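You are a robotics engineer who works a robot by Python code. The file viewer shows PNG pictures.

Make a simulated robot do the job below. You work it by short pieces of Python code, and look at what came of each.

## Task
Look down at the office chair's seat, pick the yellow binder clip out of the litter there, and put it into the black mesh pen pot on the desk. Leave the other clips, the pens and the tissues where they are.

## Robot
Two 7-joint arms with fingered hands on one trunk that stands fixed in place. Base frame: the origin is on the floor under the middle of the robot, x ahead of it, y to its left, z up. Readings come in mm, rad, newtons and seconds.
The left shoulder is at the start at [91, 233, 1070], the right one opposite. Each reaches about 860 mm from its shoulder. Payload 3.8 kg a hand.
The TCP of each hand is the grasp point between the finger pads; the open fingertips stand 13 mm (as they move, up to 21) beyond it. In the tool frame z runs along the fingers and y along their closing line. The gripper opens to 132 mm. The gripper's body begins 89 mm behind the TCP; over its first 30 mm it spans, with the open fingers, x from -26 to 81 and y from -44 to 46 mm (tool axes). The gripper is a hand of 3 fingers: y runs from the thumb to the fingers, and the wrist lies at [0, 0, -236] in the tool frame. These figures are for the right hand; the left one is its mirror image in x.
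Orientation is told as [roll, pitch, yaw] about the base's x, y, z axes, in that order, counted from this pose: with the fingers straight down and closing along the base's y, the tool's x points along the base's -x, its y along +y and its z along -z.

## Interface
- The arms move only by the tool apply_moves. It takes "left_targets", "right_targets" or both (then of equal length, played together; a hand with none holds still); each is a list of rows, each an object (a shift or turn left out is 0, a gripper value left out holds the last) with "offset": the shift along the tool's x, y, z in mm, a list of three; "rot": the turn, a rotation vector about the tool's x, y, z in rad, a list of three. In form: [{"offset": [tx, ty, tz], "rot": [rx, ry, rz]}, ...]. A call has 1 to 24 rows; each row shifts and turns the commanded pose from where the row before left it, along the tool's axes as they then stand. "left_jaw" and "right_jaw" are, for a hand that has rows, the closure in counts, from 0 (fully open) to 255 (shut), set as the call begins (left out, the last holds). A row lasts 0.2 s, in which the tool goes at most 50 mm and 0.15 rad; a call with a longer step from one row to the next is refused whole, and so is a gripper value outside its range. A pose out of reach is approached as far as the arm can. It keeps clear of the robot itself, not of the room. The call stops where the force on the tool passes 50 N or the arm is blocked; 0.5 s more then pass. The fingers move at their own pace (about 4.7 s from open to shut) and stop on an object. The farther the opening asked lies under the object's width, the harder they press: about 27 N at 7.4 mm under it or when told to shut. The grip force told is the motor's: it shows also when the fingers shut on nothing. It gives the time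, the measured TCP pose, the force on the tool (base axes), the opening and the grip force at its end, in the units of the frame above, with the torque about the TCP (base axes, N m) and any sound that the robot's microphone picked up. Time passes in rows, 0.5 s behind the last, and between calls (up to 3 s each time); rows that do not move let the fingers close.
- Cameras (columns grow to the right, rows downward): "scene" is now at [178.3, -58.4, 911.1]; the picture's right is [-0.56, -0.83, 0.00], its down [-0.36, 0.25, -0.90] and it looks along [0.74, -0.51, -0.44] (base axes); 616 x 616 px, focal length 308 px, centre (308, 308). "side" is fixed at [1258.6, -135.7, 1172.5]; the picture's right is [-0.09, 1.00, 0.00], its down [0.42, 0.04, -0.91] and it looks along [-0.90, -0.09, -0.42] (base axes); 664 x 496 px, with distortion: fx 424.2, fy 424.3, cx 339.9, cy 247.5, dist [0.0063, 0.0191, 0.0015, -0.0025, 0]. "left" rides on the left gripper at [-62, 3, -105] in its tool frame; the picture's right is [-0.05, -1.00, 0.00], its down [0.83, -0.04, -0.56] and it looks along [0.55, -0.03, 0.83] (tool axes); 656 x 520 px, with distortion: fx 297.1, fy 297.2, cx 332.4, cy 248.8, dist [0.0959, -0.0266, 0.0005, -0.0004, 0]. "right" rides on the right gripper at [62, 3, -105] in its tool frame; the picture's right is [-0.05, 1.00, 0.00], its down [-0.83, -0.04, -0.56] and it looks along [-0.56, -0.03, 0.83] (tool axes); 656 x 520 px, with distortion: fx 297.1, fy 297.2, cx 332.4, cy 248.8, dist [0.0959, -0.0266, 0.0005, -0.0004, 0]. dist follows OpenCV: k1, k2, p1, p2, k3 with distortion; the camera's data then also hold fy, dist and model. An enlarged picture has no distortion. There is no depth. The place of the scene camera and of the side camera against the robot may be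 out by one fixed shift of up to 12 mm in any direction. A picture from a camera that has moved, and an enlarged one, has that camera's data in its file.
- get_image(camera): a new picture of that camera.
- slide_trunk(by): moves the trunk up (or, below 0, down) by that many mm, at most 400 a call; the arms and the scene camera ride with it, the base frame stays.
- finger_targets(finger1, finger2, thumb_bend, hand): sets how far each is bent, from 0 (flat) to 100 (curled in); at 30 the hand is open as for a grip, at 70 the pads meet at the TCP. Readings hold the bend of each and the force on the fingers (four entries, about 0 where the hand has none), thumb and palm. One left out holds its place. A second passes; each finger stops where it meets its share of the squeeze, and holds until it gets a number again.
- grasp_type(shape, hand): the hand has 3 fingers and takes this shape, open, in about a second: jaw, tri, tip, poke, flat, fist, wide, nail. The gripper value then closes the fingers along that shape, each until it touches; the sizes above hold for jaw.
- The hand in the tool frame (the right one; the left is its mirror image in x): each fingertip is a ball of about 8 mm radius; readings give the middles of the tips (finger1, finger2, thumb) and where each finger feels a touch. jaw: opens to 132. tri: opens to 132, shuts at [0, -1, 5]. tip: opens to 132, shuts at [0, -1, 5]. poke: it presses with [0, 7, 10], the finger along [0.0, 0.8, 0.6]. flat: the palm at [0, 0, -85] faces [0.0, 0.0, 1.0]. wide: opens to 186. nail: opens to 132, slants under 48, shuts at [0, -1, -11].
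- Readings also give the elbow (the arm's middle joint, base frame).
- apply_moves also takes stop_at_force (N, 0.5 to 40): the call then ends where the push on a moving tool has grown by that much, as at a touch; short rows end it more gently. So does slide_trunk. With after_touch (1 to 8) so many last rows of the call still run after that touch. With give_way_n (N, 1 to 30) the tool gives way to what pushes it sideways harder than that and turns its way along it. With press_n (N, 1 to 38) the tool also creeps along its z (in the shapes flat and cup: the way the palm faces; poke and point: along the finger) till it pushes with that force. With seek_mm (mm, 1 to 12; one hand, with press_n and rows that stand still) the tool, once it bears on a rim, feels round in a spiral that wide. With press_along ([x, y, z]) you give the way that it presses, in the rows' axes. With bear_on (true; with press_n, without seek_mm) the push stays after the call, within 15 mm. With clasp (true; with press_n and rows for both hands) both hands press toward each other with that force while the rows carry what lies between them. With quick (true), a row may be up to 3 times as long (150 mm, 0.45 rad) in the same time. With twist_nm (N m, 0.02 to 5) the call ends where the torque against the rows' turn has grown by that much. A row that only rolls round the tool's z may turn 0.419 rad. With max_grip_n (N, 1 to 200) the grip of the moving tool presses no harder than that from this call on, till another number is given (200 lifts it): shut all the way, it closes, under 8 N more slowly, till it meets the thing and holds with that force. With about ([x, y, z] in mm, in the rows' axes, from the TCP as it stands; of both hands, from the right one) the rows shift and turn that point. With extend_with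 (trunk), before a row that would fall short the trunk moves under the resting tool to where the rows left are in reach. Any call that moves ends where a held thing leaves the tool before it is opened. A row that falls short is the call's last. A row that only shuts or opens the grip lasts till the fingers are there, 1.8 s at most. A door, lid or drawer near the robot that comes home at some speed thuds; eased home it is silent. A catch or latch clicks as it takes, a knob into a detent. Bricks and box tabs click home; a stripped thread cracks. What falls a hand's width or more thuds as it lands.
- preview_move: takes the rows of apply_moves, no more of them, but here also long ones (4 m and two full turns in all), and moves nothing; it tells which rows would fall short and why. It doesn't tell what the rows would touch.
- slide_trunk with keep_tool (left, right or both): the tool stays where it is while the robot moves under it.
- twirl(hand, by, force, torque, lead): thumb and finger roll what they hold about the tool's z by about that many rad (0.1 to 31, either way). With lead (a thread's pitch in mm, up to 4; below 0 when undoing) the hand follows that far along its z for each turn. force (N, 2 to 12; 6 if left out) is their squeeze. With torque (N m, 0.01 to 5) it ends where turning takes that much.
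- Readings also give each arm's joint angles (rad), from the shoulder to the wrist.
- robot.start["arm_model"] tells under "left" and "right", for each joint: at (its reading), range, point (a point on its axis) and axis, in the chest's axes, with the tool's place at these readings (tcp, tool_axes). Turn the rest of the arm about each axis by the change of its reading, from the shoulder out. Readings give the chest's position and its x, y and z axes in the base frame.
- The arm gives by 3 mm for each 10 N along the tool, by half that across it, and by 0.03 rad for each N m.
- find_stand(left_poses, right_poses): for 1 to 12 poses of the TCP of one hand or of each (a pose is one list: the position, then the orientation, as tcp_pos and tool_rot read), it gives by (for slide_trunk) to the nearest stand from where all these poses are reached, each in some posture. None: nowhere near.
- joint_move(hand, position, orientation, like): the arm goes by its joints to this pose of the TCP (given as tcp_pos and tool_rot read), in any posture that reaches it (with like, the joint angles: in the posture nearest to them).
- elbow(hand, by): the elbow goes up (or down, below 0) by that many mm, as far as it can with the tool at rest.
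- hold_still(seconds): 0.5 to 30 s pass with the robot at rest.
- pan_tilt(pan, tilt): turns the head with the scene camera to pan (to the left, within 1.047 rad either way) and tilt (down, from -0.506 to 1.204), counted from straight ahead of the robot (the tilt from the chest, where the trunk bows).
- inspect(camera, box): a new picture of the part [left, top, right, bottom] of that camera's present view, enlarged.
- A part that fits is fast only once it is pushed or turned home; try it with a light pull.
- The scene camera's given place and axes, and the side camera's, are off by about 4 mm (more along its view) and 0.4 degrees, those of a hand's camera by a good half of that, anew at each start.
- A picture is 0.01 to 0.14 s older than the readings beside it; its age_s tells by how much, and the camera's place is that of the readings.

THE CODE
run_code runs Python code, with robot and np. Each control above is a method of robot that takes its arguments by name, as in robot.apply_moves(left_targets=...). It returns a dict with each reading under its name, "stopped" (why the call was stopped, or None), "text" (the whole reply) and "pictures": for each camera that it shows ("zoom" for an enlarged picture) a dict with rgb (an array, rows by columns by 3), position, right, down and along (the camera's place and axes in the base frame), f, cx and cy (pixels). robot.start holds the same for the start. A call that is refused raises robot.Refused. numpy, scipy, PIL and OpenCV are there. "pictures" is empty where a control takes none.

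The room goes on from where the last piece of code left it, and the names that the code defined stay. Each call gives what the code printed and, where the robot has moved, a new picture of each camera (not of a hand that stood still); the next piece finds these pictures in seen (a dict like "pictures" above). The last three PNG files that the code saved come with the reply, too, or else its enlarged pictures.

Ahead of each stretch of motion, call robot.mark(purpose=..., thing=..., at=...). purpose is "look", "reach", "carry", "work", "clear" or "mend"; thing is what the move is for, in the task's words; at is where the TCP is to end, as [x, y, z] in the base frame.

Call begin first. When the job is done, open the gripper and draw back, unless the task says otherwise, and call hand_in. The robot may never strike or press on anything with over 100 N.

Request:
begin()

```text
The code runs in /workdir/runs/start0.
time_s: 0.0
left_tcp_pos: [467.8, 20.1, 1069.7]
left_tool_rot: [0.001, -0.002, -0.001]
left_ft_force: [0.6, -0.7, 1.1]
left_moment: [-0.03, -0.04, 0.0]
left_gripper_width: 131.8
left_grip_force: 0.0
left_shape: jaw
left_bend: [30.0, 30.0, 30.0]
left_finger forces: [0.0, 0.0, 0.0, 0.0, 0.0, 0.0]
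left_fingertips: [[-12.0, 73.8, 5.8], [11.8, 73.5, 5.1], [0.0, -75.1, 4.1]]
left_joint angles: [2.286, 0.728, -0.969, 1.501, -1.285, 2.011, -0.173]
left_elbow: [391.5, 276.0, 1172.0]
right_tcp_pos: [323.4, -297.6, 1138.2]
right_tool_rot: [0.0, 0.002, -0.001]
right_ft_force: [0.3, 0.7, 0.0]
right_moment: [0.0, -0.02, 0.02]
right_gripper_width: 131.9
right_grip_force: 0.1
right_shape: jaw
right_bend: [30.0, 30.0, 30.0]
right_finger forces: [0.0, 0.0, 0.0, 0.0, 0.1, 0.0]
right_fingertips: [[12.4, 74.5, 5.2], [-11.4, 74.6, 4.4], [0.7, -75.2, 3.9]]
right_joint angles: [0.73, 2.334, 0.424, 1.881, -0.642, 1.84, 2.306]
right_elbow: [102.6, -471.7, 1271.0]
trunk travel left (down, up): [-359.0, 122.0]
chest position: [45.0, 0.3, 1057.1]
chest axes: [[0.8807, -0.0002, -0.4737], [0.0002, 1.0, 0.0], [0.4737, -0.0001, 0.8807]]
head pan, tilt: [-0.599, 0.454]
at 0 s; pictures: scene, right, left, side
```

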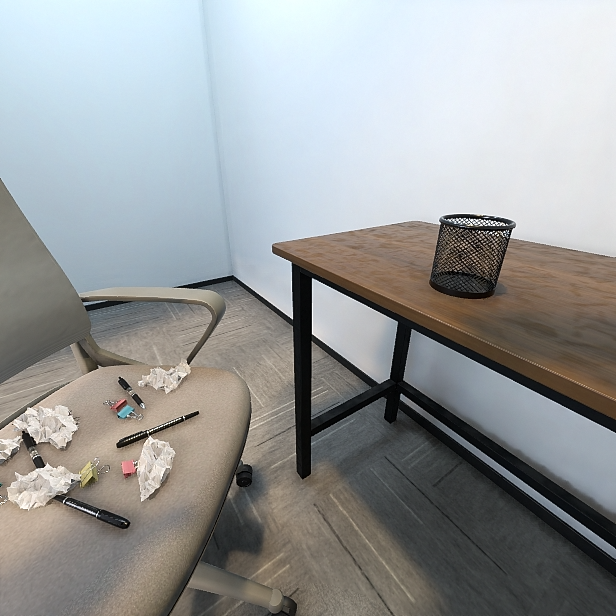

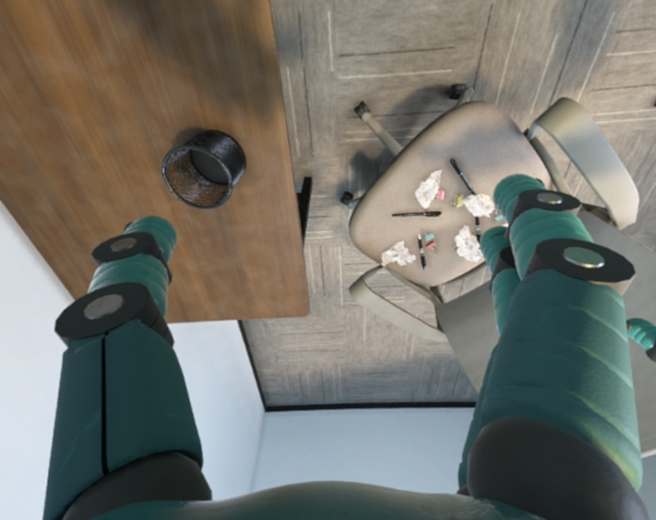

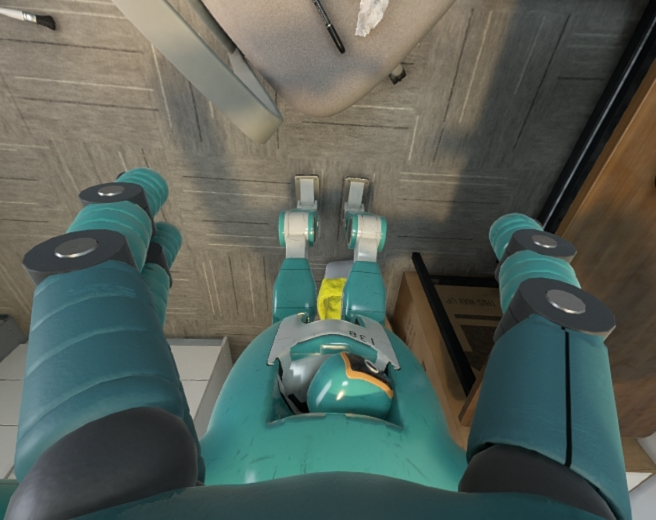

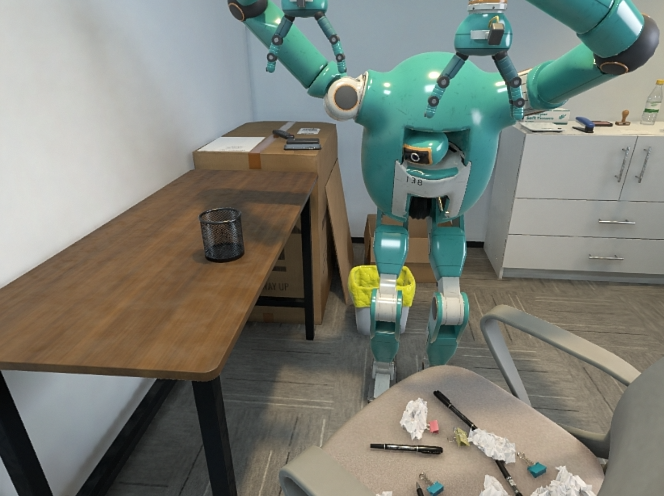

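```python
from PIL import Image
S=robot.start
print(S.keys())
for k,v in S['pictures'].items():
    print(k,{a:b for a,b in v.items() if a!='rgb'})
print(S['arm_model'])
z1=robot.inspect(camera='scene',box=[40,420,160,540])
z2=robot.inspect(camera='side',box=[410,400,530,490])
z3=robot.inspect(camera='right',box=[410,160,510,240])
for i,z in enumerate([z1,z2,z3]):
    p=z['pictures']['zoom']
    print({a:b for a,b in p.items() if a!='rgb'},p['rgb'].shape)
    Image.fromarray(p['rgb']).save(f'z{i}.png')
```

```text
dict_keys(['stopped', 'text', 'time_s', 'left_tcp_pos', 'left_tool_rot', 'left_ft_force', 'left_moment', 'left_gripper_width', 'left_grip_force', 'left_shape', 'left_bend', 'left_finger forces', 'left_fingertips', 'left_joint angles', 'left_elbow', 'right_tcp_pos', 'right_tool_rot', 'right_ft_force', 'right_moment', 'right_gripper_width', 'right_grip_force', 'right_shape', 'right_bend', 'right_finger forces', 'right_fingertips', 'right_joint angles', 'right_elbow', 'trunk travel left (down, up)', 'chest position', 'chest axes', 'head pan, tilt', 'pictures', 'arm_model'])
scene {'position': array([178.3, -58.4, 911.1]), 'right': array([-0.5633, -0.8262,  0.    ]), 'down': array([-0.3619,  0.2468, -0.899 ]), 'along': array([ 0.7428, -0.5064, -0.438 ]), 'f': 307.9, 'cx': 308.0, 'cy': 308.0, 'age_s': 0.043}
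right {'position': array([ 261.8, -293.5, 1240.9]), 'right': array([0.0531, 0.9986, 0.0015]), 'down': array([ 0.8292, -0.0449,  0.5571]), 'along': array([ 0.5564, -0.0284, -0.8304]), 'f': 297.1, 'cx': 332.4, 'cy': 248.8, 'fy': 297.2, 'dist': array([ 0.0959, -0.0266,  0.0005, -0.0004,  0.    ]), 'model': 'radial', 'age_s': 0.035}
left {'position': array([ 529.7,   22.8, 1176.5]), 'right': array([ 5.230e-02, -9.987e-01, -3.000e-04]), 'down': array([-0.8301, -0.0436,  0.5559]), 'along': array([-0.5551, -0.0288, -0.8313]), 'f': 297.1, 'cx': 332.4, 'cy': 248.8, 'fy': 297.2, 'dist': array([ 0.0959, -0.0266,  0.0005, -0.0004,  0.    ]), 'model': 'radial', 'age_s': 0.041}
side {'position': array([1258.6, -135.7, 1172.5]), 'right': array([-0.0942,  0.9956,  0.    ]), 'down': array([ 0.4228,  0.04  , -0.9054]), 'along': array([-0.9013, -0.0853, -0.4247]), 'f': 424.2, 'cx': 339.9, 'cy': 247.5, 'fy': 424.3, 'dist': array([ 0.0063,  0.0191,  0.0015, -0.0025,  0.    ]), 'model': 'radial', 'age_s': 0.021}
{'left': {'at': [2.28638, 0.7278, -0.96953, 1.50098, -1.28439, 2.00992, -0.17261], 'range': [[-1.15192, 2.96706], [-0.40143, 2.56563], [-2.56563, 2.56563], [0.03491, 2.51327], [-2.86234, 2.86234], [-2.00713, 2.00713], [-3.00197, 3.00197]], 'point': [[20.0, 173.9, 0.0], [35.4, 232.9, 32.3], [101.8, 254.2, 99.3], [253.4, 276.9, 267.5], [267.8, 200.4, 329.8], [254.7, 19.9, 420.4], [280.7, 19.9, 372.0]], 'axis': [[0.0, -0.9553, -0.2955], [-0.6561, -0.223, 0.721], [-0.6867, -0.2199, -0.6929], [0.7181, -0.3533, -0.5995], [0.0648, 0.8917, -0.4479], [0.8675, 0.1715, 0.4669], [-0.4739, 0.0, 0.8806]], 'slides': [False, False, False, False, False, False, False], 'tcp': [366.7, 19.9, 212.3], 'tool_axes': [[-0.8806, 0.0001, -0.4739], [0.0001, 1.0, 0.0001], [0.4739, 0.0, -0.8806]]}, 'right': {'at':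 [0.72955, 2.33385, 0.42464, 1.88077, -0.64246, 1.8394, 2.30628], 'range': [[-1.15192, 2.96706], [-0.40143, 2.56563], [-2.56563, 2.56563], [0.03491, 2.51327], [-2.86234, 2.86234], [-2.00713, 2.00713], [-3.00197, 3.00197]], 'point': [[20.0, -173.9, 0.0], [33.6, -241.4, 5.0], [4.8, -314.5, 61.3], [-49.6, -472.3, 216.1], [-6.1, -428.1, 294.2], [95.9, -297.3, 410.2], [122.0, -297.3, 361.7]], 'axis': [[0.0, -0.9553, 0.2955], [-0.7455, -0.197, -0.6367], [-0.2977, -0.7563, 0.5825], [-0.8505, 0.4873, 0.198], [0.5037, 0.6464, 0.5731], [-0.5903, 0.7419, -0.318], [0.4744, 0.0002, -0.8803]], 'slides': [False, False, False, False, False, False, False], 'tcp': [208.0, -297.3, 202.1], 'tool_axes': [[-0.8803, 0.0007, -0.4744], [0.0005, 1.0, 0.0005], [0.4744, 0.0002, -0.8803]]}}
{'position': array([178.3, -58.4, 911.1]), 'right': array([-0.5633, -0.8262,  0.    ]), 'down': array([-0.3619,  0.2468, -0.899 ]), 'along': array([ 0.7428, -0.5064, -0.438 ]), 'f': 1580.7, 'cx': 1375.7, 'cy': -574.9, 'age_s': 0.043} (616, 616, 3)
{'position': array([1258.6, -135.7, 1172.5]), 'right': array([-0.0942,  0.9956,  0.    ]), 'down': array([ 0.4228,  0.04  , -0.9054]), 'along': array([-0.9013, -0.0853, -0.4247]), 'f': 2351.1, 'cx': -388.4, 'cy': -839.5, 'age_s': 0.021} (498, 664, 3)
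{'position': array([ 261.8, -293.5, 1240.9]), 'right': array([0.0531, 0.9986, 0.0015]), 'down': array([ 0.8292, -0.0449,  0.5571]), 'along': array([ 0.5564, -0.0284, -0.8304]), 'f': 1959.2, 'cx': -493.9, 'cy': 577.6, 'age_s': 0.035} (521, 656, 3)
at 0 s; pictures: z0.png, z1.png, z2.png
```

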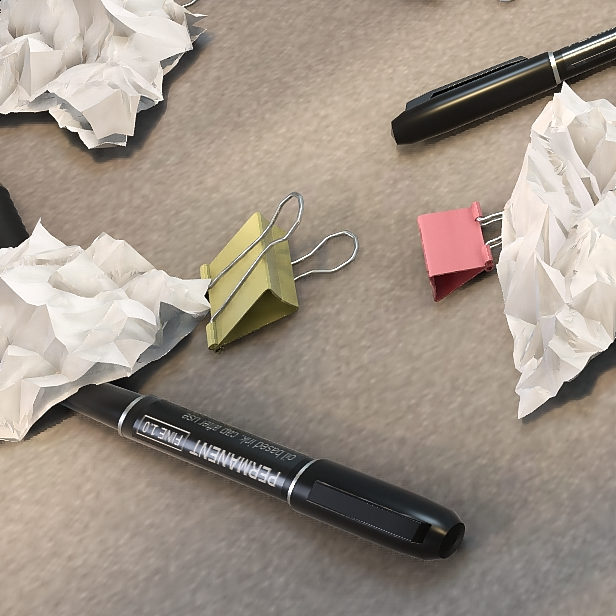

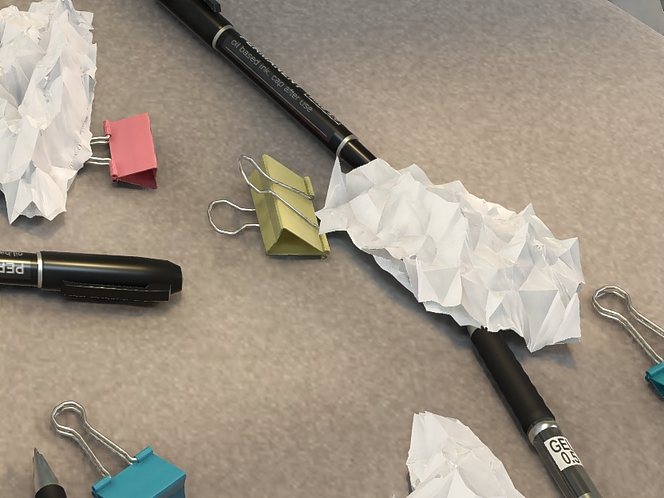

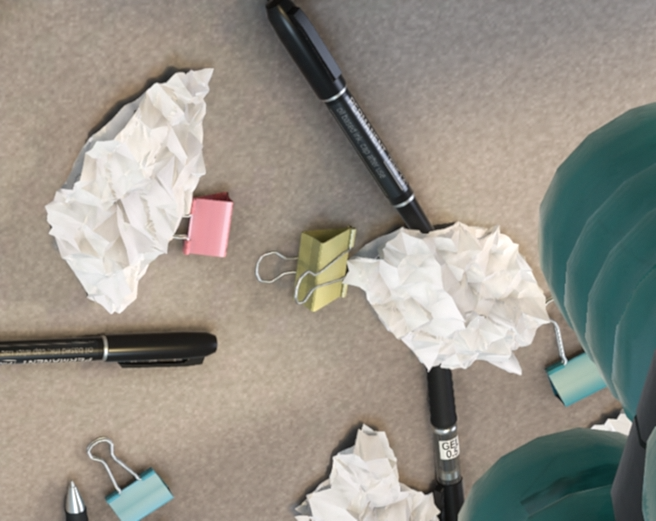

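```python
import cv2
from scipy.spatial.transform import Rotation as Rot
def ray(p,u,v):
    fx=p['f'];fy=p.get('fy',fx)
    if 'dist' in p and p['dist'] is not None:
        K=np.array([[fx,0,p['cx']],[0,fy,p['cy']],[0,0,1]])
        x,y=cv2.undistortPoints(np.array([[[u,v]]],float),K,np.array(p['dist']))[0,0]
    else:
        x=(u-p['cx'])/fx;y=(v-p['cy'])/fy
    d=x*np.array(p['right'])+y*np.array(p['down'])+np.array(p['along'])
    return np.array(p['position'],float),d/np.linalg.norm(d)
def tri(obs):
    A=np.zeros((3,3));b=np.zeros(3);R=[]
    for p,u,v in obs:
        o,d=ray(p,u,v);M=np.eye(3)-np.outer(d,d);A+=M;b+=M@o;R.append((o,M))
    X=np.linalg.solve(A,b)
    return X.round(1),[round(float(np.linalg.norm(M@(X-o))),1) for o,M in R]
def onz(p,u,v,z):
    o,d=ray(p,u,v);return o+d*(z-o[2])/d[2]
def proj(p,X):
    q=np.array(X,float)-p['position']
    x=q@p['right']/(q@p['along']);y=q@p['down']/(q@p['along'])
    if 'dist' in p and p['dist'] is not None:
        k1,k2,p1,p2,k3=p['dist'];r2=x*x+y*y;s=1+k1*r2+k2*r2*r2
        x,y=x*s+2*p1*x*y+p2*(r2+2*x*x),y*s+p1*(r2+2*y*y)+2*p2*x*y
    return np.array([p['cx']+p['f']*x,p['cy']+p.get('fy',p['f'])*y])
A,B,C=[z['pictures']['zoom'] for z in (z1,z2,z3)]
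print('near apex',tri([(A,269,289),(B,264,154),(C,321,242)]))
print('far apex',tri([(A,258,212),(B,284,230),(C,313,311)]))
print('upper handle end',tri([(A,298,194),(B,241,158),(C,297,299)]))
print('lower handle end',tri([(A,356,243),(B,209,214),(C,257,268)]))
print('near mouth',tri([(A,215,348),(B,309,179),(C,353,230)]))
print('far mouth',tri([(A,205,266),(B,326,254),(C,345,296)]))
print('near back low',tri([(A,298,309),(C,301,232)]))
print('far back low',tri([(B,267,254),(C,296,298)]))
print('marker end',tri([(A,455,538),(C,277,0)]))
print('marker ring',tri([(A,299,480),(B,220,36),(C,336,94)]))
print('marker ring2',tri([(A,128,410),(B,345,144),(C,405,204)]))
print('marker2 end',tri([(A,395,130),(B,182,277),(C,216,343)]))
print('tissue tip',tri([(A,210,281),(B,317,213),(C,347,263)]))
y1=robot.inspect(camera='scene',box=[410,195,530,315])
y2=robot.inspect(camera='side',box=[165,190,285,280])
y3=robot.inspect(camera='right',box=[140,118,266,218])
for i,z in enumerate([y1,y2,y3]):
    p=z['pictures']['zoom']
    Image.fromarray(p['rgb']).save(f'y{i}.png')
```

```text
near apex (array([618.7,  37.5, 478.7]), [2.4, 5.6, 6.4])
far apex (array([651.3,  39.6, 478.3]), [2.3, 5.4, 6.0])
upper handle end (array([636. ,  25.3, 494.1]), [3.3, 5.5, 6.8])
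lower handle end (array([635.4,  17.3, 465.4]), [2.6, 5.2, 6.2])
near mouth (array([618.5,  54.7, 467.2]), [3.2, 6.0, 6.5])
far mouth (array([650.3,  56.2, 467.3]), [2.4, 4.8, 5.4])
near back low (array([630.6,  35.9, 449.7]), [1.4, 1.4])
far back low (array([652.3,  34.9, 468.6]), [4.8, 4.8])
marker end (array([524.4,   4.5, 456.9]), [0.1, 0.1])
marker ring (array([555.8,  33.4, 472.3]), [3.3, 3.4, 5.6])
marker ring2 (array([605.2,  71.7, 472.3]), [3.6, 3.9, 6.3])
marker2 end (array([668.4,   2.5, 471.8]), [1.8, 5.5, 5.7])
tissue tip (array([635.7,  53.9, 471.4]), [0.2, 5.6, 5.8])
at 0 s; pictures: y0.png, y1.png, y2.png
```

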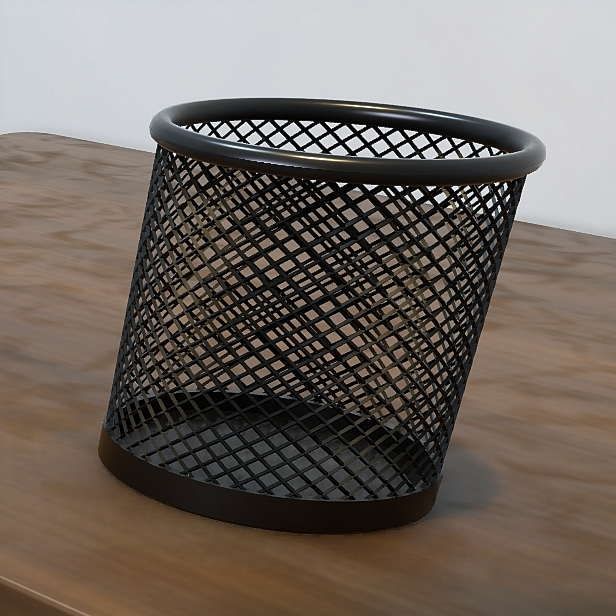

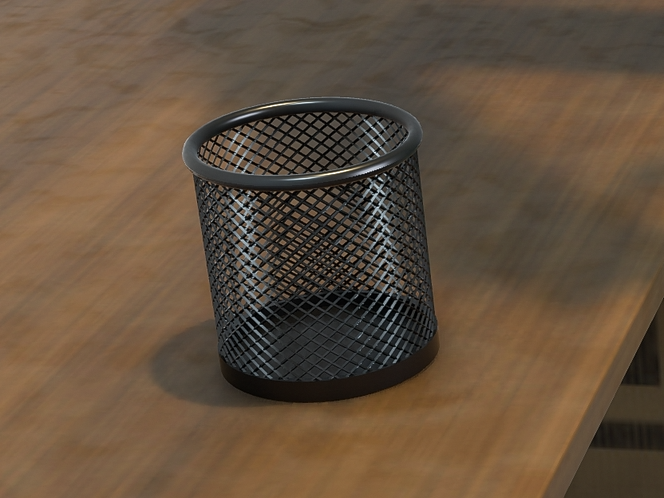

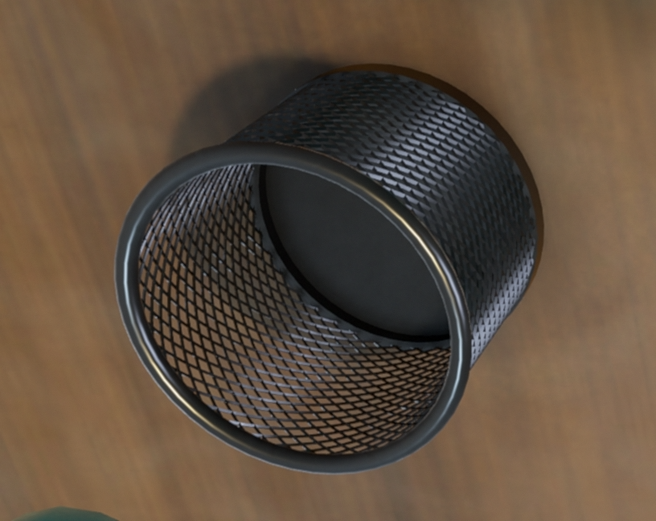

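```python
D,E,F=[z['pictures']['zoom'] for z in (y1,y2,y3)]
print('rim',tri([(D,348,139),(E,302,142),(F,293,307)]))
print('bottom',tri([(D,270,475),(E,328,354),(F,398,205)]))
robot.mark(purpose='look',thing="office chair's seat",at=S['right_tcp_pos'])
r=robot.pan_tilt(pan=0.12,tilt=0.30)
print(r['text'])
```

```text
rim (array([ 401.5, -486.9,  834.6]), [2.0, 1.5, 2.5])
bottom (array([ 402.2, -487.9,  739.7]), [2.8, 2.3, 3.9])
time_s: 1.5
left_tcp_pos: [467.9, 20.2, 1069.7]
left_tool_rot: [0.001, -0.002, -0.001]
left_ft_force: [-0.4, 0.8, -0.5]
left_moment: [-0.02, 0.0, -0.01]
left_gripper_width: 131.8
left_grip_force: 0.0
left_shape: jaw
left_bend: [30.0, 30.0, 30.0]
left_finger forces: [0.1, 0.0, 0.1, 0.1, 0.0, 0.0]
left_fingertips: [[-12.0, 73.8, 5.8], [11.8, 73.5, 5.1], [0.0, -75.1, 4.1]]
left_joint angles: [2.286, 0.728, -0.969, 1.501, -1.285, 2.011, -0.173]
left_elbow: [391.5, 276.0, 1172.0]
right_tcp_pos: [323.5, -297.6, 1138.2]
right_tool_rot: [0.0, 0.002, -0.001]
right_ft_force: [-0.3, 0.0, -0.9]
right_moment: [-0.02, 0.0, -0.01]
right_gripper_width: 131.9
right_grip_force: 0.1
right_shape: jaw
right_bend: [30.0, 30.0, 30.0]
right_finger forces: [0.0, 0.0, 0.1, 0.0, 0.0, 0.0]
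right_fingertips: [[12.4, 74.5, 5.2], [-11.4, 74.6, 4.4], [0.7, -75.2, 3.9]]
right_joint angles: [0.73, 2.334, 0.424, 1.881, -0.642, 1.84, 2.306]
right_elbow: [102.6, -471.7, 1271.0]
trunk travel left (down, up): [-359.0, 122.0]
chest position: [45.0, 0.3, 1057.1]
chest axes: [[0.8807, 0.0, -0.4737], [0.0, 1.0, 0.0], [0.4737, 0.0, 0.8807]]
head pan, tilt: [0.119, 0.3]
at 1 s; pictures: scene, side
```

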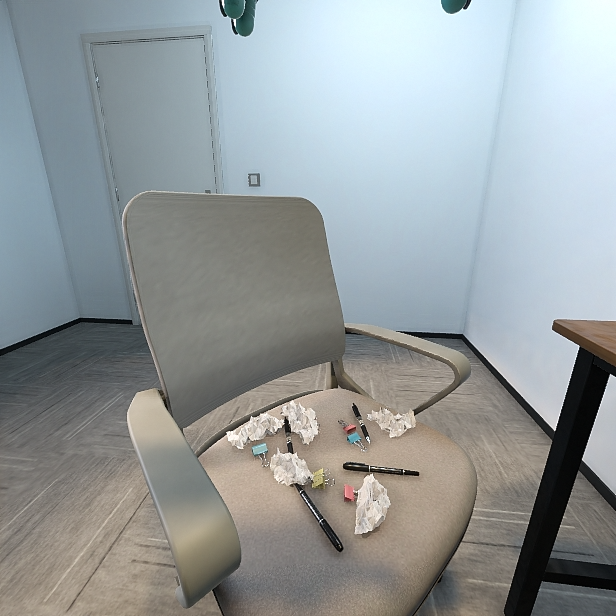

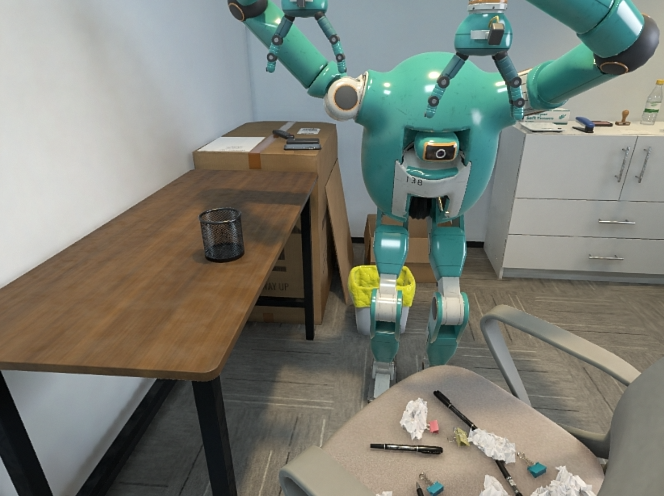

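```python
sc1=seen['scene']; sd1=seen['side']
G=robot.inspect(camera='scene',box=[272,430,374,532])['pictures']['zoom']
H=robot.inspect(camera='scene',box=[205,370,435,600])['pictures']['zoom']
Image.fromarray(G['rgb']).save('g.png');Image.fromarray(H['rgb']).save('h.png')
for yaw in [np.pi/2,-np.pi/2,0]:
    for nm,poses in [('clip',[[635,42,475,0,0,yaw],[635,42,600,0,0,yaw]]),('pot',[[402,-487,830,0,0,yaw],[402,-487,900,0,0,yaw]]),('both',[[635,42,475,0,0,yaw],[635,42,600,0,0,yaw],[402,-487,830,0,0,yaw],[402,-487,900,0,0,yaw]])]:
        print(yaw,nm,robot.find_stand(right_poses=poses)['text'])
```

```text
1.5707963267948966 clip by: None
1.5707963267948966 pot by: 0.0
1.5707963267948966 both by: None
-1.5707963267948966 clip by: None
-1.5707963267948966 pot by: 0.0
-1.5707963267948966 both by: None
0 clip by: None
0 pot by: 0.0
0 both by: None
at 1 s; pictures: scene, side, g.png, h.png
```

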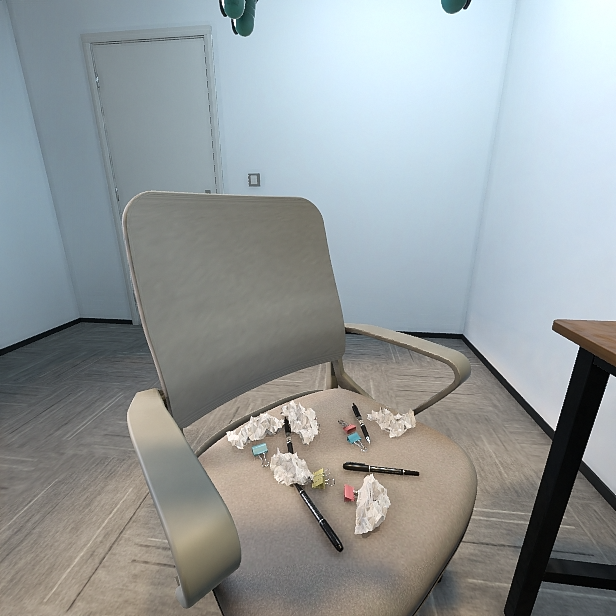

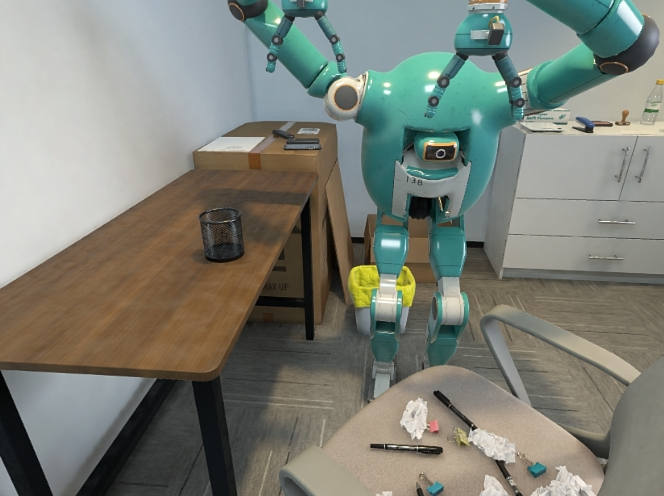

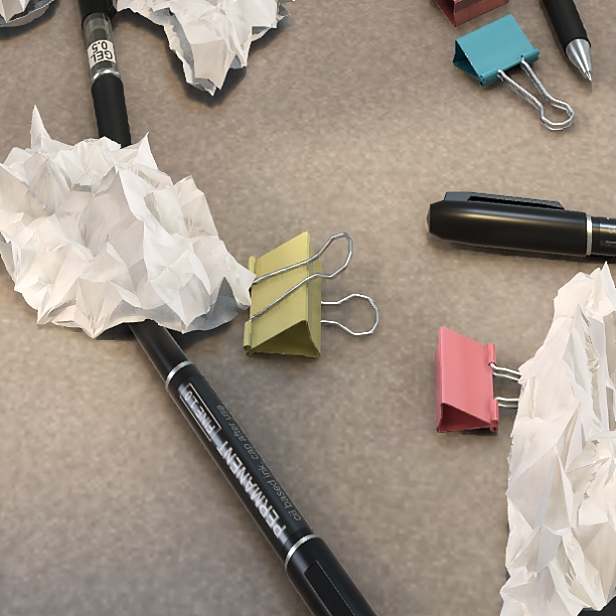

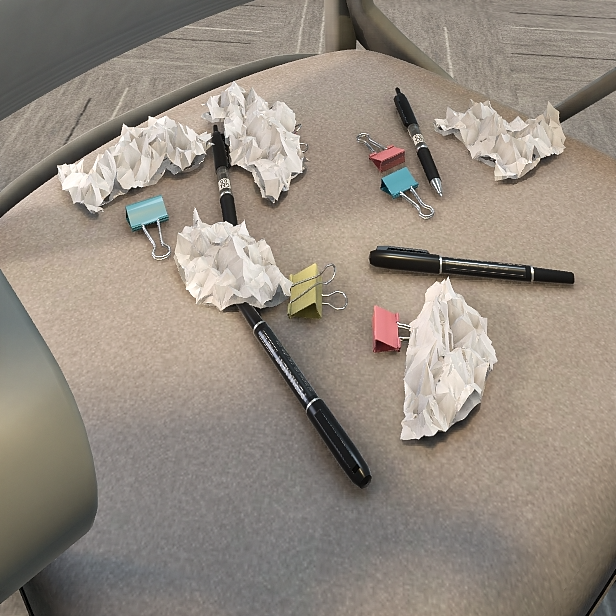

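```python
R0=np.diag([-1.,1.,-1.])
def rpy2R(rpy): return Rot.from_euler('xyz',rpy).as_matrix()@R0
def R2rpy(R): return Rot.from_matrix(R@R0.T).as_euler('xyz')
def pose(p,R): return [float(a) for a in p]+[float(a) for a in R2rpy(R)]
def leaned(yaw,lean,az):
    # fingers lean toward azimuth az by lean
    ax=np.array([np.sin(az),-np.cos(az),0])
    return Rot.from_rotvec(ax*lean).as_matrix()@rpy2R([0,0,yaw])
print(leaned(0,0.3,0)[:,2])
for yaw in [90,-90]:
    print('left',yaw,robot.find_stand(left_poses=[pose([635,42,475],leaned(np.radians(yaw),0,0))])['text'])
    for az in [0,30,60,90]:
        print('right',yaw,az,[ (l,robot.find_stand(right_poses=[pose([635,42,475],leaned(np.radians(yaw),np.radians(l),np.radians(az)))])['by']) for l in [5,10,15,20,30,40]])
for yaw in [90,-90,0,180]:
    print('left pot',yaw,[ (l,robot.find_stand(left_poses=[pose([402,-487,860],leaned(np.radians(yaw),np.radians(l),np.radians(-70)))])['by']) for l in [30,45,60,75,90]])
```

```text
[ 0.29552021  0.         -0.95533649]
left 90 by: -300.0
right 90 0 [(5, -200.0), (10, -200.0), (15, -200.0), (20, -200.0), (30, -200.0), (40, -200.0)]
right 90 30 [(5, -200.0), (10, -200.0), (15, -200.0), (20, -200.0), (30, -200.0), (40, -200.0)]
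right 90 60 [(5, -200.0), (10, -200.0), (15, -200.0), (20, -200.0), (30, -200.0), (40, -200.0)]
right 90 90 [(5, None), (10, -200.0), (15, -200.0), (20, -300.0), (30, -300.0), (40, -300.0)]
left -90 by: -300.0
right -90 0 [(5, -200.0), (10, -200.0), (15, -200.0), (20, -200.0), (30, -200.0), (40, -200.0)]
right -90 30 [(5, -200.0), (10, -200.0), (15, -200.0), (20, -200.0), (30, -200.0), (40, -200.0)]
right -90 60 [(5, -200.0), (10, -200.0), (15, -200.0), (20, -200.0), (30, -200.0), (40, -200.0)]
right -90 90 [(5, None), (10, -200.0), (15, -200.0), (20, -300.0), (30, -300.0), (40, -300.0)]
left pot 90 [(30, None), (45, None), (60, -100.0), (75, -100.0), (90, -200.0)]
left pot -90 [(30, None), (45, None), (60, -100.0), (75, -100.0), (90, -200.0)]
left pot 0 [(30, None), (45, None), (60, -100.0), (75, -100.0), (90, -200.0)]
left pot 180 [(30, None), (45, None), (60, -100.0), (75, -100.0), (90, -200.0)]
at 1 s; pictures: scene, side
```

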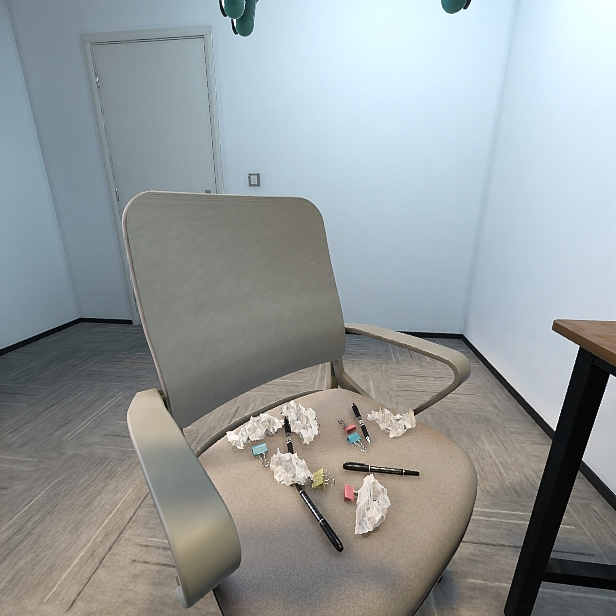

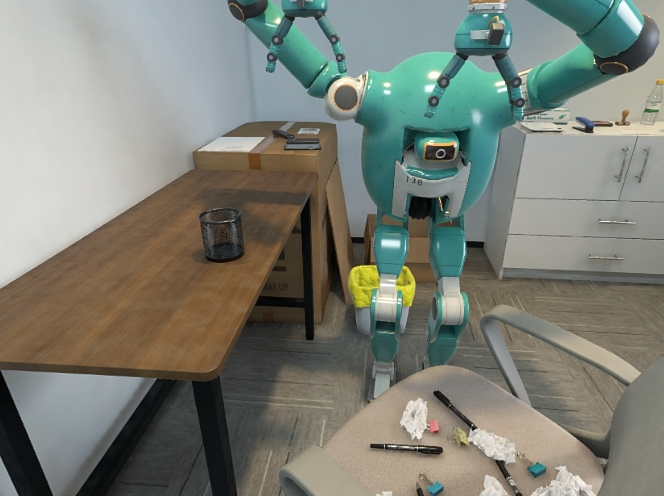

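```python
P=S['pictures']; sc0,rt0,lf0,sd0=P['scene'],P['right'],P['left'],P['side']
print('near armrest front',tri([(sc1,207,545),(sd0,495,312),(lf0,255,122),(rt0,560,112)]))
print('near armrest rear',tri([(sc1,148,400),(sd0,632,372),(rt0,622,210)]))
print('far armrest front',tri([(sc1,460,362),(sc0,213,300),(sd0,300,470),(rt0,357,290)]))
print('far armrest rear',tri([(sc1,347,327),(sc0,82,296),(rt0,447,338)]))
print('back bottom far',tri([(sc1,343,358),(sc0,90,333),(rt0,435,305)]))
print('desk corner',tri([(sc1,553,321),(sc0,272,245),(sd0,216,375),(rt0,308,315)]))
for uv in [(216,375),(316,174),(193,170),(0,362)]:
    print('desk',onz(sd0,*uv,735).round())
print('clip again')
print('near apex',tri([(G,307,320),(B,264,154),(C,321,242)]),tri([(G,307,320),(C,321,242)]),tri([(G,307,320),(B,264,154)]))
print('far apex',tri([(G,309,231),(B,284,230),(C,313,311)]),tri([(G,309,231),(C,313,311)]))
L=robot.inspect(camera='left',box=[290,0,416,100])['pictures']['zoom']
Image.fromarray(L['rgb']).save('l.png')
AM=S['arm_model']
def fk(hand,q,cp,ca):
    m=AM[hand];R=np.eye(3);t=np.zeros(3);pts=[]
    for i in range(7):
        p=np.array(m['point'][i]);a=np.array(m['axis'][i]);a=a/np.linalg.norm(a)
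        pts.append(R@p+t)
        Ri=Rot.from_rotvec(a*(q[i]-m['at'][i])).as_matrix()
        t=R@(p-Ri@p)+t;R=R@Ri
    tcp=R@np.array(m['tcp'])+t;Rt=R@np.array(m['tool_axes']).T
    Cc=np.array(ca).T
    return Cc@tcp+cp,Cc@Rt,np.array([Cc@p+cp for p in pts])
for h in ['left','right']:
    o=fk(h,S[h+'_joint angles'],np.array(S['chest position']),S['chest axes']);print(o[0].round(),o[1].round(2),o[2].round())
```

```text
near armrest front (array([405. , 141.9, 612.4]), [3.5, 8.6, 12.6, 13.7])
near armrest rear (array([605.8, 328.4, 631.5]), [0.9, 11.0, 10.7])
far armrest front (array([ 835.5, -243.2,  612.5]), [5.1, 4.1, 9.5, 12.6])
far armrest rear (array([1007.2,    6.3,  628. ]), [7.0, 2.3, 8.9])
back bottom far (array([967.2,   6.6, 545.3]), [3.2, 5.9, 9.0])
desk corner (array([ 785.2, -373.1,  735.3]), [0.5, 2.0, 8.4, 6.1])
desk [ 788. -364.  735.]
desk [-325. -378.  735.]
desk [-336. -871.  735.]
desk [ 787. -700.  735.]
clip again
near apex (array([619.4,  37. , 480.1]), [1.3, 5.6, 5.9]) (array([627.1,  37. , 468.7]), [1.3, 1.3]) (array([617.4,  39.7, 481.1]), [2.5, 2.5])
far apex (array([651.9,  39. , 479.7]), [1.2, 5.5, 5.5]) (array([659. ,  38.8, 469.8]), [1.2, 1.2])
[ 469.   20. 1070.] [[-1.  0.  0.]
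 [ 0.  1.  0.]
 [-0.  0. -1.]] [[  63.  174. 1048.]
 [  92.  233. 1069.]
 [ 182.  254. 1096.]
 [ 395.  277. 1173.]
 [ 437.  201. 1221.]
 [ 469.   20. 1307.]
 [ 469.   20. 1252.]]
[ 324. -297. 1137.] [[-1.  0. -0.]
 [ 0.  1. -0.]
 [ 0. -0. -1.]] [[  63. -174. 1048.]
 [  77. -241. 1046.]
 [  78. -314. 1109.]
 [ 104. -472. 1271.]
 [ 179. -428. 1319.]
 [ 324. -297. 1373.]
 [ 324. -297. 1318.]]
at 1 s; pictures: l.png
```

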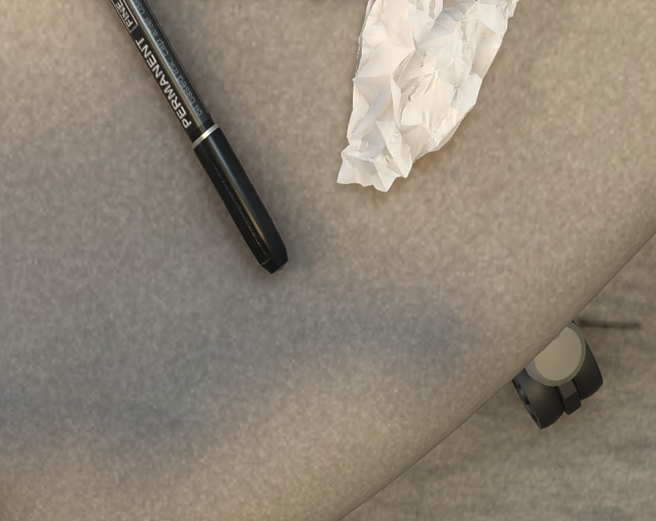

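```python
for l,az in [(0,0),(10,90),(15,90),(15,70),(20,70)]:
    print(l,az,[(x,robot.find_stand(right_poses=[pose([x,42,470],leaned(np.radians(90),np.radians(l),np.radians(az)))])['by']) for x in [450,500,550,580,600,620,640,660,680,700]])
def rows_between(p0,Ra,p1,Rb):
    return {'offset':[float(a) for a in Ra.T@(np.array(p1)-np.array(p0))],'rot':[float(a) for a in Rot.from_matrix(Ra.T@Rb).as_rotvec()]}
p0=np.array(r['right_tcp_pos']);Ra=rpy2R(r['right_tool_rot'])
for yaw in [90,-90]:
    Rb=leaned(np.radians(yaw),np.radians(15),np.radians(80))
    o=robot.preview_move(right_targets=[rows_between(p0,Ra,[600,-50,850],Rb),rows_between([600,-50,850],Rb,[637,42,730],Rb)])
    print(yaw,o)
```

```text
0 0 [(450, -200.0), (500, -200.0), (550, -200.0), (580, -200.0), (600, -200.0), (620, None), (640, None), (660, None), (680, None), (700, None)]
10 90 [(450, -100.0), (500, -200.0), (550, -200.0), (580, -200.0), (600, -200.0), (620, -200.0), (640, None), (660, None), (680, -300.0), (700, None)]
15 90 [(450, -100.0), (500, -200.0), (550, -200.0), (580, -200.0), (600, -200.0), (620, -200.0), (640, -200.0), (660, -300.0), (680, -300.0), (700, None)]
15 70 [(450, -100.0), (500, -200.0), (550, -200.0), (580, -200.0), (600, -200.0), (620, -200.0), (640, -200.0), (660, -200.0), (680, -300.0), (700, -300.0)]
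20 70 [(450, -100.0), (500, -100.0), (550, -200.0), (580, -200.0), (600, -200.0), (620, -200.0), (640, -300.0), (660, -300.0), (680, -300.0), (700, -300.0)]
90 {'stopped': None, 'text': 'right hand would fall short: row 1, 2 (row 1: joint 2 at its end (1 is at the shoulder); short by 169.0 mm and 0.576 rad; another posture of the arm reaches the last pose; with extend_with the robot looks for a place from which the rows are in reach)\nright fingertips at the last pose, as now bent (base frame): [[565.0, 33.0, 719.0], [564.0, 56.0, 725.0], [713.0, 43.0, 730.0]]', 'right hand would fall short': 'row 1, 2 (row 1: joint 2 at its end (1 is at the shoulder); short by 169.0 mm and 0.576 rad; another posture of the arm reaches the last pose; with extend_with the robot looks for a place from which the rows are in reach)', 'right fingertips at the last pose, as now bent (base frame)': [[565.0, 33.0, 719.0], [564.0, 56.0, 725.0], [713.0, 43.0, 730.0]], 'pictures': {}}
-90 {'stopped': None, 'text': 'right hand would fall short: row 1, 2 (row 1: joint 2, 7 at its end (1 is at the shoulder); short by 257.0 mm and 0.855 rad; another posture of the arm reaches the last pose; with extend_with the robot looks for a place from which the rows are in reach)\nright fingertips at the last pose, as now bent (base frame): [[712.0, 55.0, 732.0], [712.0, 32.0, 726.0], [563.0, 44.0, 723.0]]', 'right hand would fall short': 'row 1, 2 (row 1: joint 2, 7 at its end (1 is at the shoulder); short by 257.0 mm and 0.855 rad; another posture of the arm reaches the last pose; with extend_with the robot looks for a place from which the rows are in reach)', 'right fingertips at the last pose, as now bent (base frame)': [[712.0, 55.0, 732.0], [712.0, 32.0, 726.0], [563.0, 44.0, 723.0]], 'pictures': {}}
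at 1 s; pictures: scene, side
```

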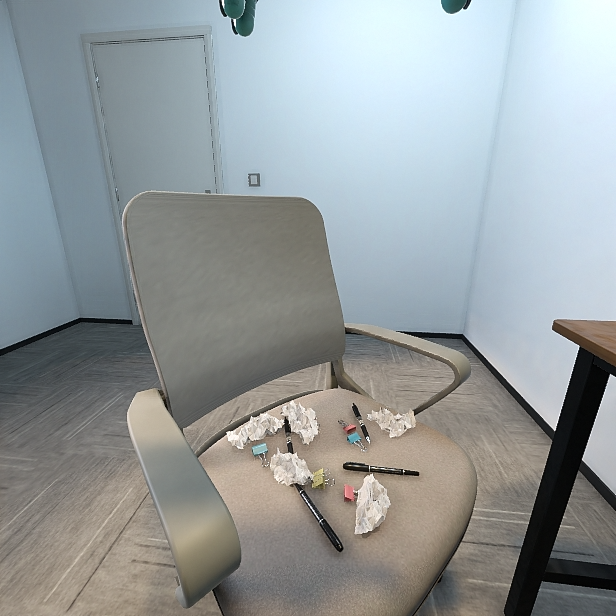

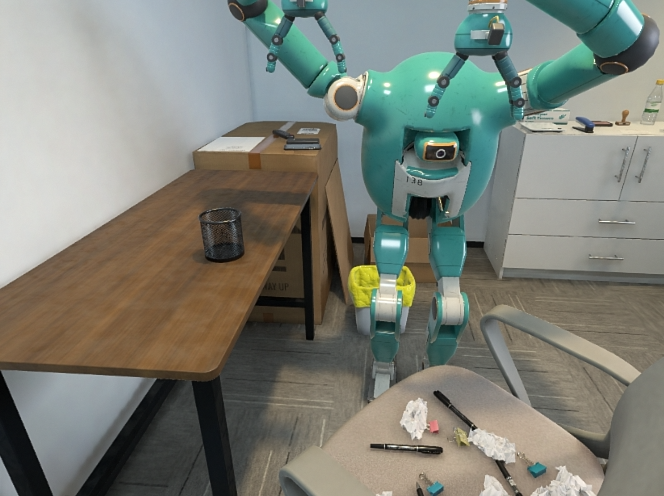

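```python
from scipy.optimize import least_squares
cp0=np.array(S['chest position']);ca0=np.array(S['chest axes'])
def ik(hand,p,R,q0,cp,ca,w=0.5,qref=None):
    lo,hi=np.array(AM[hand]['range']).T
    qref=np.array(q0 if qref is None else qref)
    def f(q):
        t,Rt,_=fk(hand,q,cp,ca)
        return np.r_[t-p,300*Rot.from_matrix(R.T@Rt).as_rotvec(),w*(q-qref)]
    s=least_squares(f,np.clip(q0,lo+1e-3,hi-1e-3),bounds=(lo,hi))
    return s.x,np.linalg.norm(s.fun[:6])
np.set_printoptions(suppress=True,linewidth=200)
rng=np.random.default_rng(0)
lo,hi=np.array(AM['right']['range']).T
for dz in [-200,-300]:
    print(dz,[(x,round(ik('right',np.array([x,42,470]),leaned(np.pi/2,0,0),[1.8,0,-1,0.5,-0.5,1.3,0],cp0+[0,0,dz],ca0)[1],1)) for x in [580,600,620,640,660]])
for yaw in [90,-90]:
    Rb=leaned(np.radians(yaw),np.radians(15),np.radians(75))
    print('yaw',yaw)
    for k in range(12):
        q,e=ik('right',np.array([640,42,470]),Rb,rng.uniform(lo,hi),cp0+[0,0,-260],ca0)
        if e<3: print(q.round(2),round(e,1),fk('right',q,cp0+[0,0,-260],ca0)[2][3].round())
```

```text
-200 [(580, np.float64(0.0)), (600, np.float64(0.0)), (620, np.float64(0.0)), (640, np.float64(8.3)), (660, np.float64(22.2))]
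-300 [(580, np.float64(0.0)), (600, np.float64(0.0)), (620, np.float64(0.0)), (640, np.float64(0.0)), (660, np.float64(8.9))]
yaw 90
[ 2.32  0.25 -2.57  0.89 -0.1   0.77  0.37] 0.0 [ 399. -141.  851.]
[ 1.55  0.1  -0.23  0.88 -2.6   1.64  0.58] 0.0 [ 368. -162.  647.]
[ 1.54  0.01 -0.03  0.88 -2.81  1.69  0.49] 0.0 [ 358. -141.  641.]
[ 2.05 -0.4   1.78  0.9   1.97  1.39 -0.13] 0.0 [328. -21. 743.]
[ 2.03  0.45 -1.72  0.9  -1.17  1.01  0.79] 0.0 [ 414. -211.  788.]
[ 2.04  0.45 -1.75  0.9  -1.14  1.    0.78] 0.0 [ 415. -209.  791.]
yaw -90
[ 1.62  0.25 -0.59  0.89  0.91 -1.52  0.71] 0.0 [ 385. -194.  669.]
[ 2.1  -0.39  1.88  0.9   1.9   1.36  3.  ] 0.0 [330. -21. 752.]
[ 1.6   0.22 -0.51  0.89  0.83 -1.56  0.69] 0.0 [ 381. -188.  663.]
[ 1.54 -0.03  0.05  0.88  0.25 -1.7   0.45] 0.0 [ 355. -133.  640.]
[ 1.94  0.45 -1.49  0.9   1.75 -1.11  0.82] 0.0 [ 413. -219.  763.]
[ 1.96  0.45 -1.56  0.9  -1.34  1.08 -2.33] 0.0 [ 414. -217.  770.]
[ 1.58  0.18 -0.41  0.88 -2.41  1.59 -2.49] 0.0 [ 377. -179.  656.]
[ 1.54 -0.04  0.08  0.88  0.22 -1.7   0.44] 0.0 [ 353. -130.  640.]
at 1 s; pictures: none, as the robot has not moved
```

```python
q0=np.array(r['right_joint angles'])
Rg=leaned(np.radians(92),np.radians(15),np.radians(85))
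for hz in [860,900]:
  tgt=np.array([630,0,hz])
  for qref in [[2.05,0.45,-1.75,0.9,-1.14,1.0,0.78],[2.1,0.5,-1.3,0.9,-1.5,1.4,0.7]]:
    q1,e=ik('right',tgt,Rg,qref,cp0,ca0)
    print(hz,q1.round(2),e)
    for s in np.linspace(0,1,7):
        t,Rt,pts=fk('right',q0+(q1-q0)*s,cp0,ca0)
        d=(tgt-p0)/np.linalg.norm(tgt-p0)
        print('  ',round(s,2),t.round(),'dev',round(np.linalg.norm(np.cross(t-p0,d))),'elbow',pts[3].round(),'z',Rt[:,2].round(2))
for dz in [0,-100]:
  for yaw in [90,45,0]:
    for qref in [[1.8,1.2,-1.5,2.0,-1.2,1.3,1.5],[1.2,1.2,-1.0,2.0,-1.5,1.5,1.5]]:
        q,e=ik('right',np.array([402,-487,830]),leaned(np.radians(yaw),0,0),qref,cp0+[0,0,dz],ca0)
        print(dz,yaw,q.round(2),round(e,1),fk('right',q,cp0+[0,0,dz],ca0)[2][3].round())
pl=np.array(r['left_tcp_pos']);Rl=rpy2R(r['left_tool_rot'])
for t in [[420,270,1050],[400,300,1050]]:
    print(robot.preview_move(left_targets=[rows_between(pl,Rl,t,Rl)])['text'])
```

```text
860 [ 2.22  0.67 -1.69  1.09 -1.06  1.19  0.76] 0.0005047678638773554
   0.0 [ 324. -297. 1137.] dev 1 elbow [ 104. -472. 1271.] z [-0. -0. -1.]
   0.17 [ 387. -339. 1112.] dev 75 elbow [ 122. -525. 1196.] z [ 0.08  0.36 -0.93]
   0.33 [ 462. -336. 1057.] dev 127 elbow [ 176. -540. 1124.] z [ 0.09  0.59 -0.8 ]
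   0.5 [ 534. -274.  991.] dev 133 elbow [ 253. -515. 1076.] z [ 0.02  0.7  -0.72]
   0.67 [ 581. -171.  931.] dev 92 elbow [ 331. -453. 1063.] z [-0.08  0.67 -0.74]
   0.83 [605. -69. 882.] dev 36 elbow [ 388. -364. 1085.] z [-0.11  0.52 -0.85]
   1.0 [630.   0. 860.] dev 0 elbow [ 408. -263. 1129.] z [ 0.02  0.26 -0.97]
860 [ 2.02  0.65 -1.26  1.09 -1.42  1.4   0.84] 0.000791516130466459
   0.0 [ 324. -297. 1137.] dev 1 elbow [ 104. -472. 1271.] z [-0. -0. -1.]
   0.17 [ 388. -347. 1116.] dev 82 elbow [ 123. -524. 1196.] z [ 0.11  0.3  -0.95]
   0.33 [ 461. -359. 1062.] dev 144 elbow [ 174. -541. 1122.] z [ 0.14  0.5  -0.86]
   0.5 [ 535. -313.  994.] dev 165 elbow [ 247. -519. 1066.] z [ 0.09  0.6  -0.79]
   0.67 [ 591. -218.  932.] dev 134 elbow [ 323. -461. 1040.] z [-0.   0.6 -0.8]
   0.83 [ 619. -103.  886.] dev 70 elbow [ 383. -375. 1045.] z [-0.05  0.47 -0.88]
   1.0 [630.   0. 860.] dev 0 elbow [ 413. -272. 1074.] z [ 0.02  0.26 -0.97]
900 [ 2.28  0.68 -1.67  1.07 -1.03  1.26  0.76] 0.00045695281544346525
   0.0 [ 324. -297. 1137.] dev 1 elbow [ 104. -472. 1271.] z [-0. -0. -1.]
   0.17 [ 385. -339. 1116.] dev 73 elbow [ 121. -525. 1196.] z [ 0.08  0.36 -0.93]
   0.33 [ 458. -337. 1067.] dev 125 elbow [ 176. -540. 1126.] z [ 0.09  0.6  -0.8 ]
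   0.5 [ 530. -275. 1008.] dev 132 elbow [ 254. -514. 1081.] z [ 0.01  0.7  -0.71]
   0.67 [ 579. -173.  955.] dev 93 elbow [ 331. -452. 1073.] z [-0.09  0.67 -0.73]
   0.83 [605. -70. 915.] dev 38 elbow [ 387. -363. 1099.] z [-0.12  0.52 -0.85]
   1.0 [630.   0. 900.] dev 0 elbow [ 404. -262. 1148.] z [ 0.02  0.26 -0.97]
900 [ 2.08  0.66 -1.24  1.07 -1.39  1.47  0.84] 0.0007040564596678218
   0.0 [ 324. -297. 1137.] dev 1 elbow [ 104. -472. 1271.] z [-0. -0. -1.]
   0.17 [ 385. -347. 1120.] dev 80 elbow [ 122. -524. 1196.] z [ 0.11  0.3  -0.95]
   0.33 [ 458. -359. 1072.] dev 141 elbow [ 174. -541. 1124.] z [ 0.14  0.5  -0.85]
   0.5 [ 532. -313. 1011.] dev 162 elbow [ 248. -519. 1071.] z [ 0.08  0.61 -0.79]
   0.67 [ 589. -218.  957.] dev 133 elbow [ 325. -459. 1050.] z [-0.01  0.6  -0.8 ]
   0.83 [ 618. -103.  919.] dev 69 elbow [ 385. -372. 1060.] z [-0.06  0.48 -0.88]
   1.0 [630.   0. 900.] dev 0 elbow [ 412. -269. 1094.] z [ 0.02  0.26 -0.97]
0 90 [ 1.79  2.01 -1.53  1.94 -1.35  1.27  0.3 ] 0.0 [ 120. -545. 1149.]
0 90 [ 1.29  2.03 -1.07  1.93 -1.29  1.22  0.29] 0.0 [ 123. -540. 1161.]
0 45 [ 1.78  2.01 -1.52  1.94 -1.35  1.27  1.09] 0.0 [ 121. -545. 1149.]
0 45 [ 1.28  2.03 -1.05  1.93 -1.29  1.22  1.07] 0.0 [ 124. -540. 1162.]
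0 0 [ 1.77  2.01 -1.51  1.94 -1.35  1.27  1.87] 0.0 [ 121. -545. 1150.]
0 0 [ 0.38  1.38  0.39  1.88 -1.72  1.88  1.91] 0.0 [ 124. -555.  981.]
-100 90 [ 1.94  2.05 -1.37  1.88 -1.27  1.58  0.29] 0.0 [ 109. -544. 1055.]
-100 90 [ 1.47  2.08 -0.96  1.87 -1.19  1.51  0.26] 0.0 [ 107. -537. 1074.]
-100 45 [ 1.92  2.05 -1.36  1.88 -1.27  1.58  1.07] 0.0 [ 109. -544. 1056.]
-100 45 [ 1.44  2.08 -0.94  1.87 -1.19  1.5   1.04] 0.0 [ 107. -537. 1075.]
-100 0 [ 1.91  2.05 -1.34  1.88 -1.26  1.57  1.86] 0.0 [ 108. -544. 1057.]
-100 0 [ 0.47  1.55  0.48  1.82 -1.52  2.01  1.95] 0.0 [ 141. -558.  939.]
every row is in reach
left fingertips at the last pose, as now bent (base frame): [[432.0, 344.0, 1047.0], [408.0, 344.0, 1047.0], [420.0, 195.0, 1048.0]]
every row is in reach
left fingertips at the last pose, as now bent (base frame): [[412.0, 374.0, 1047.0], [388.0, 374.0, 1047.0], [400.0, 225.0, 1048.0]]
at 1 s; pictures: scene, side
```

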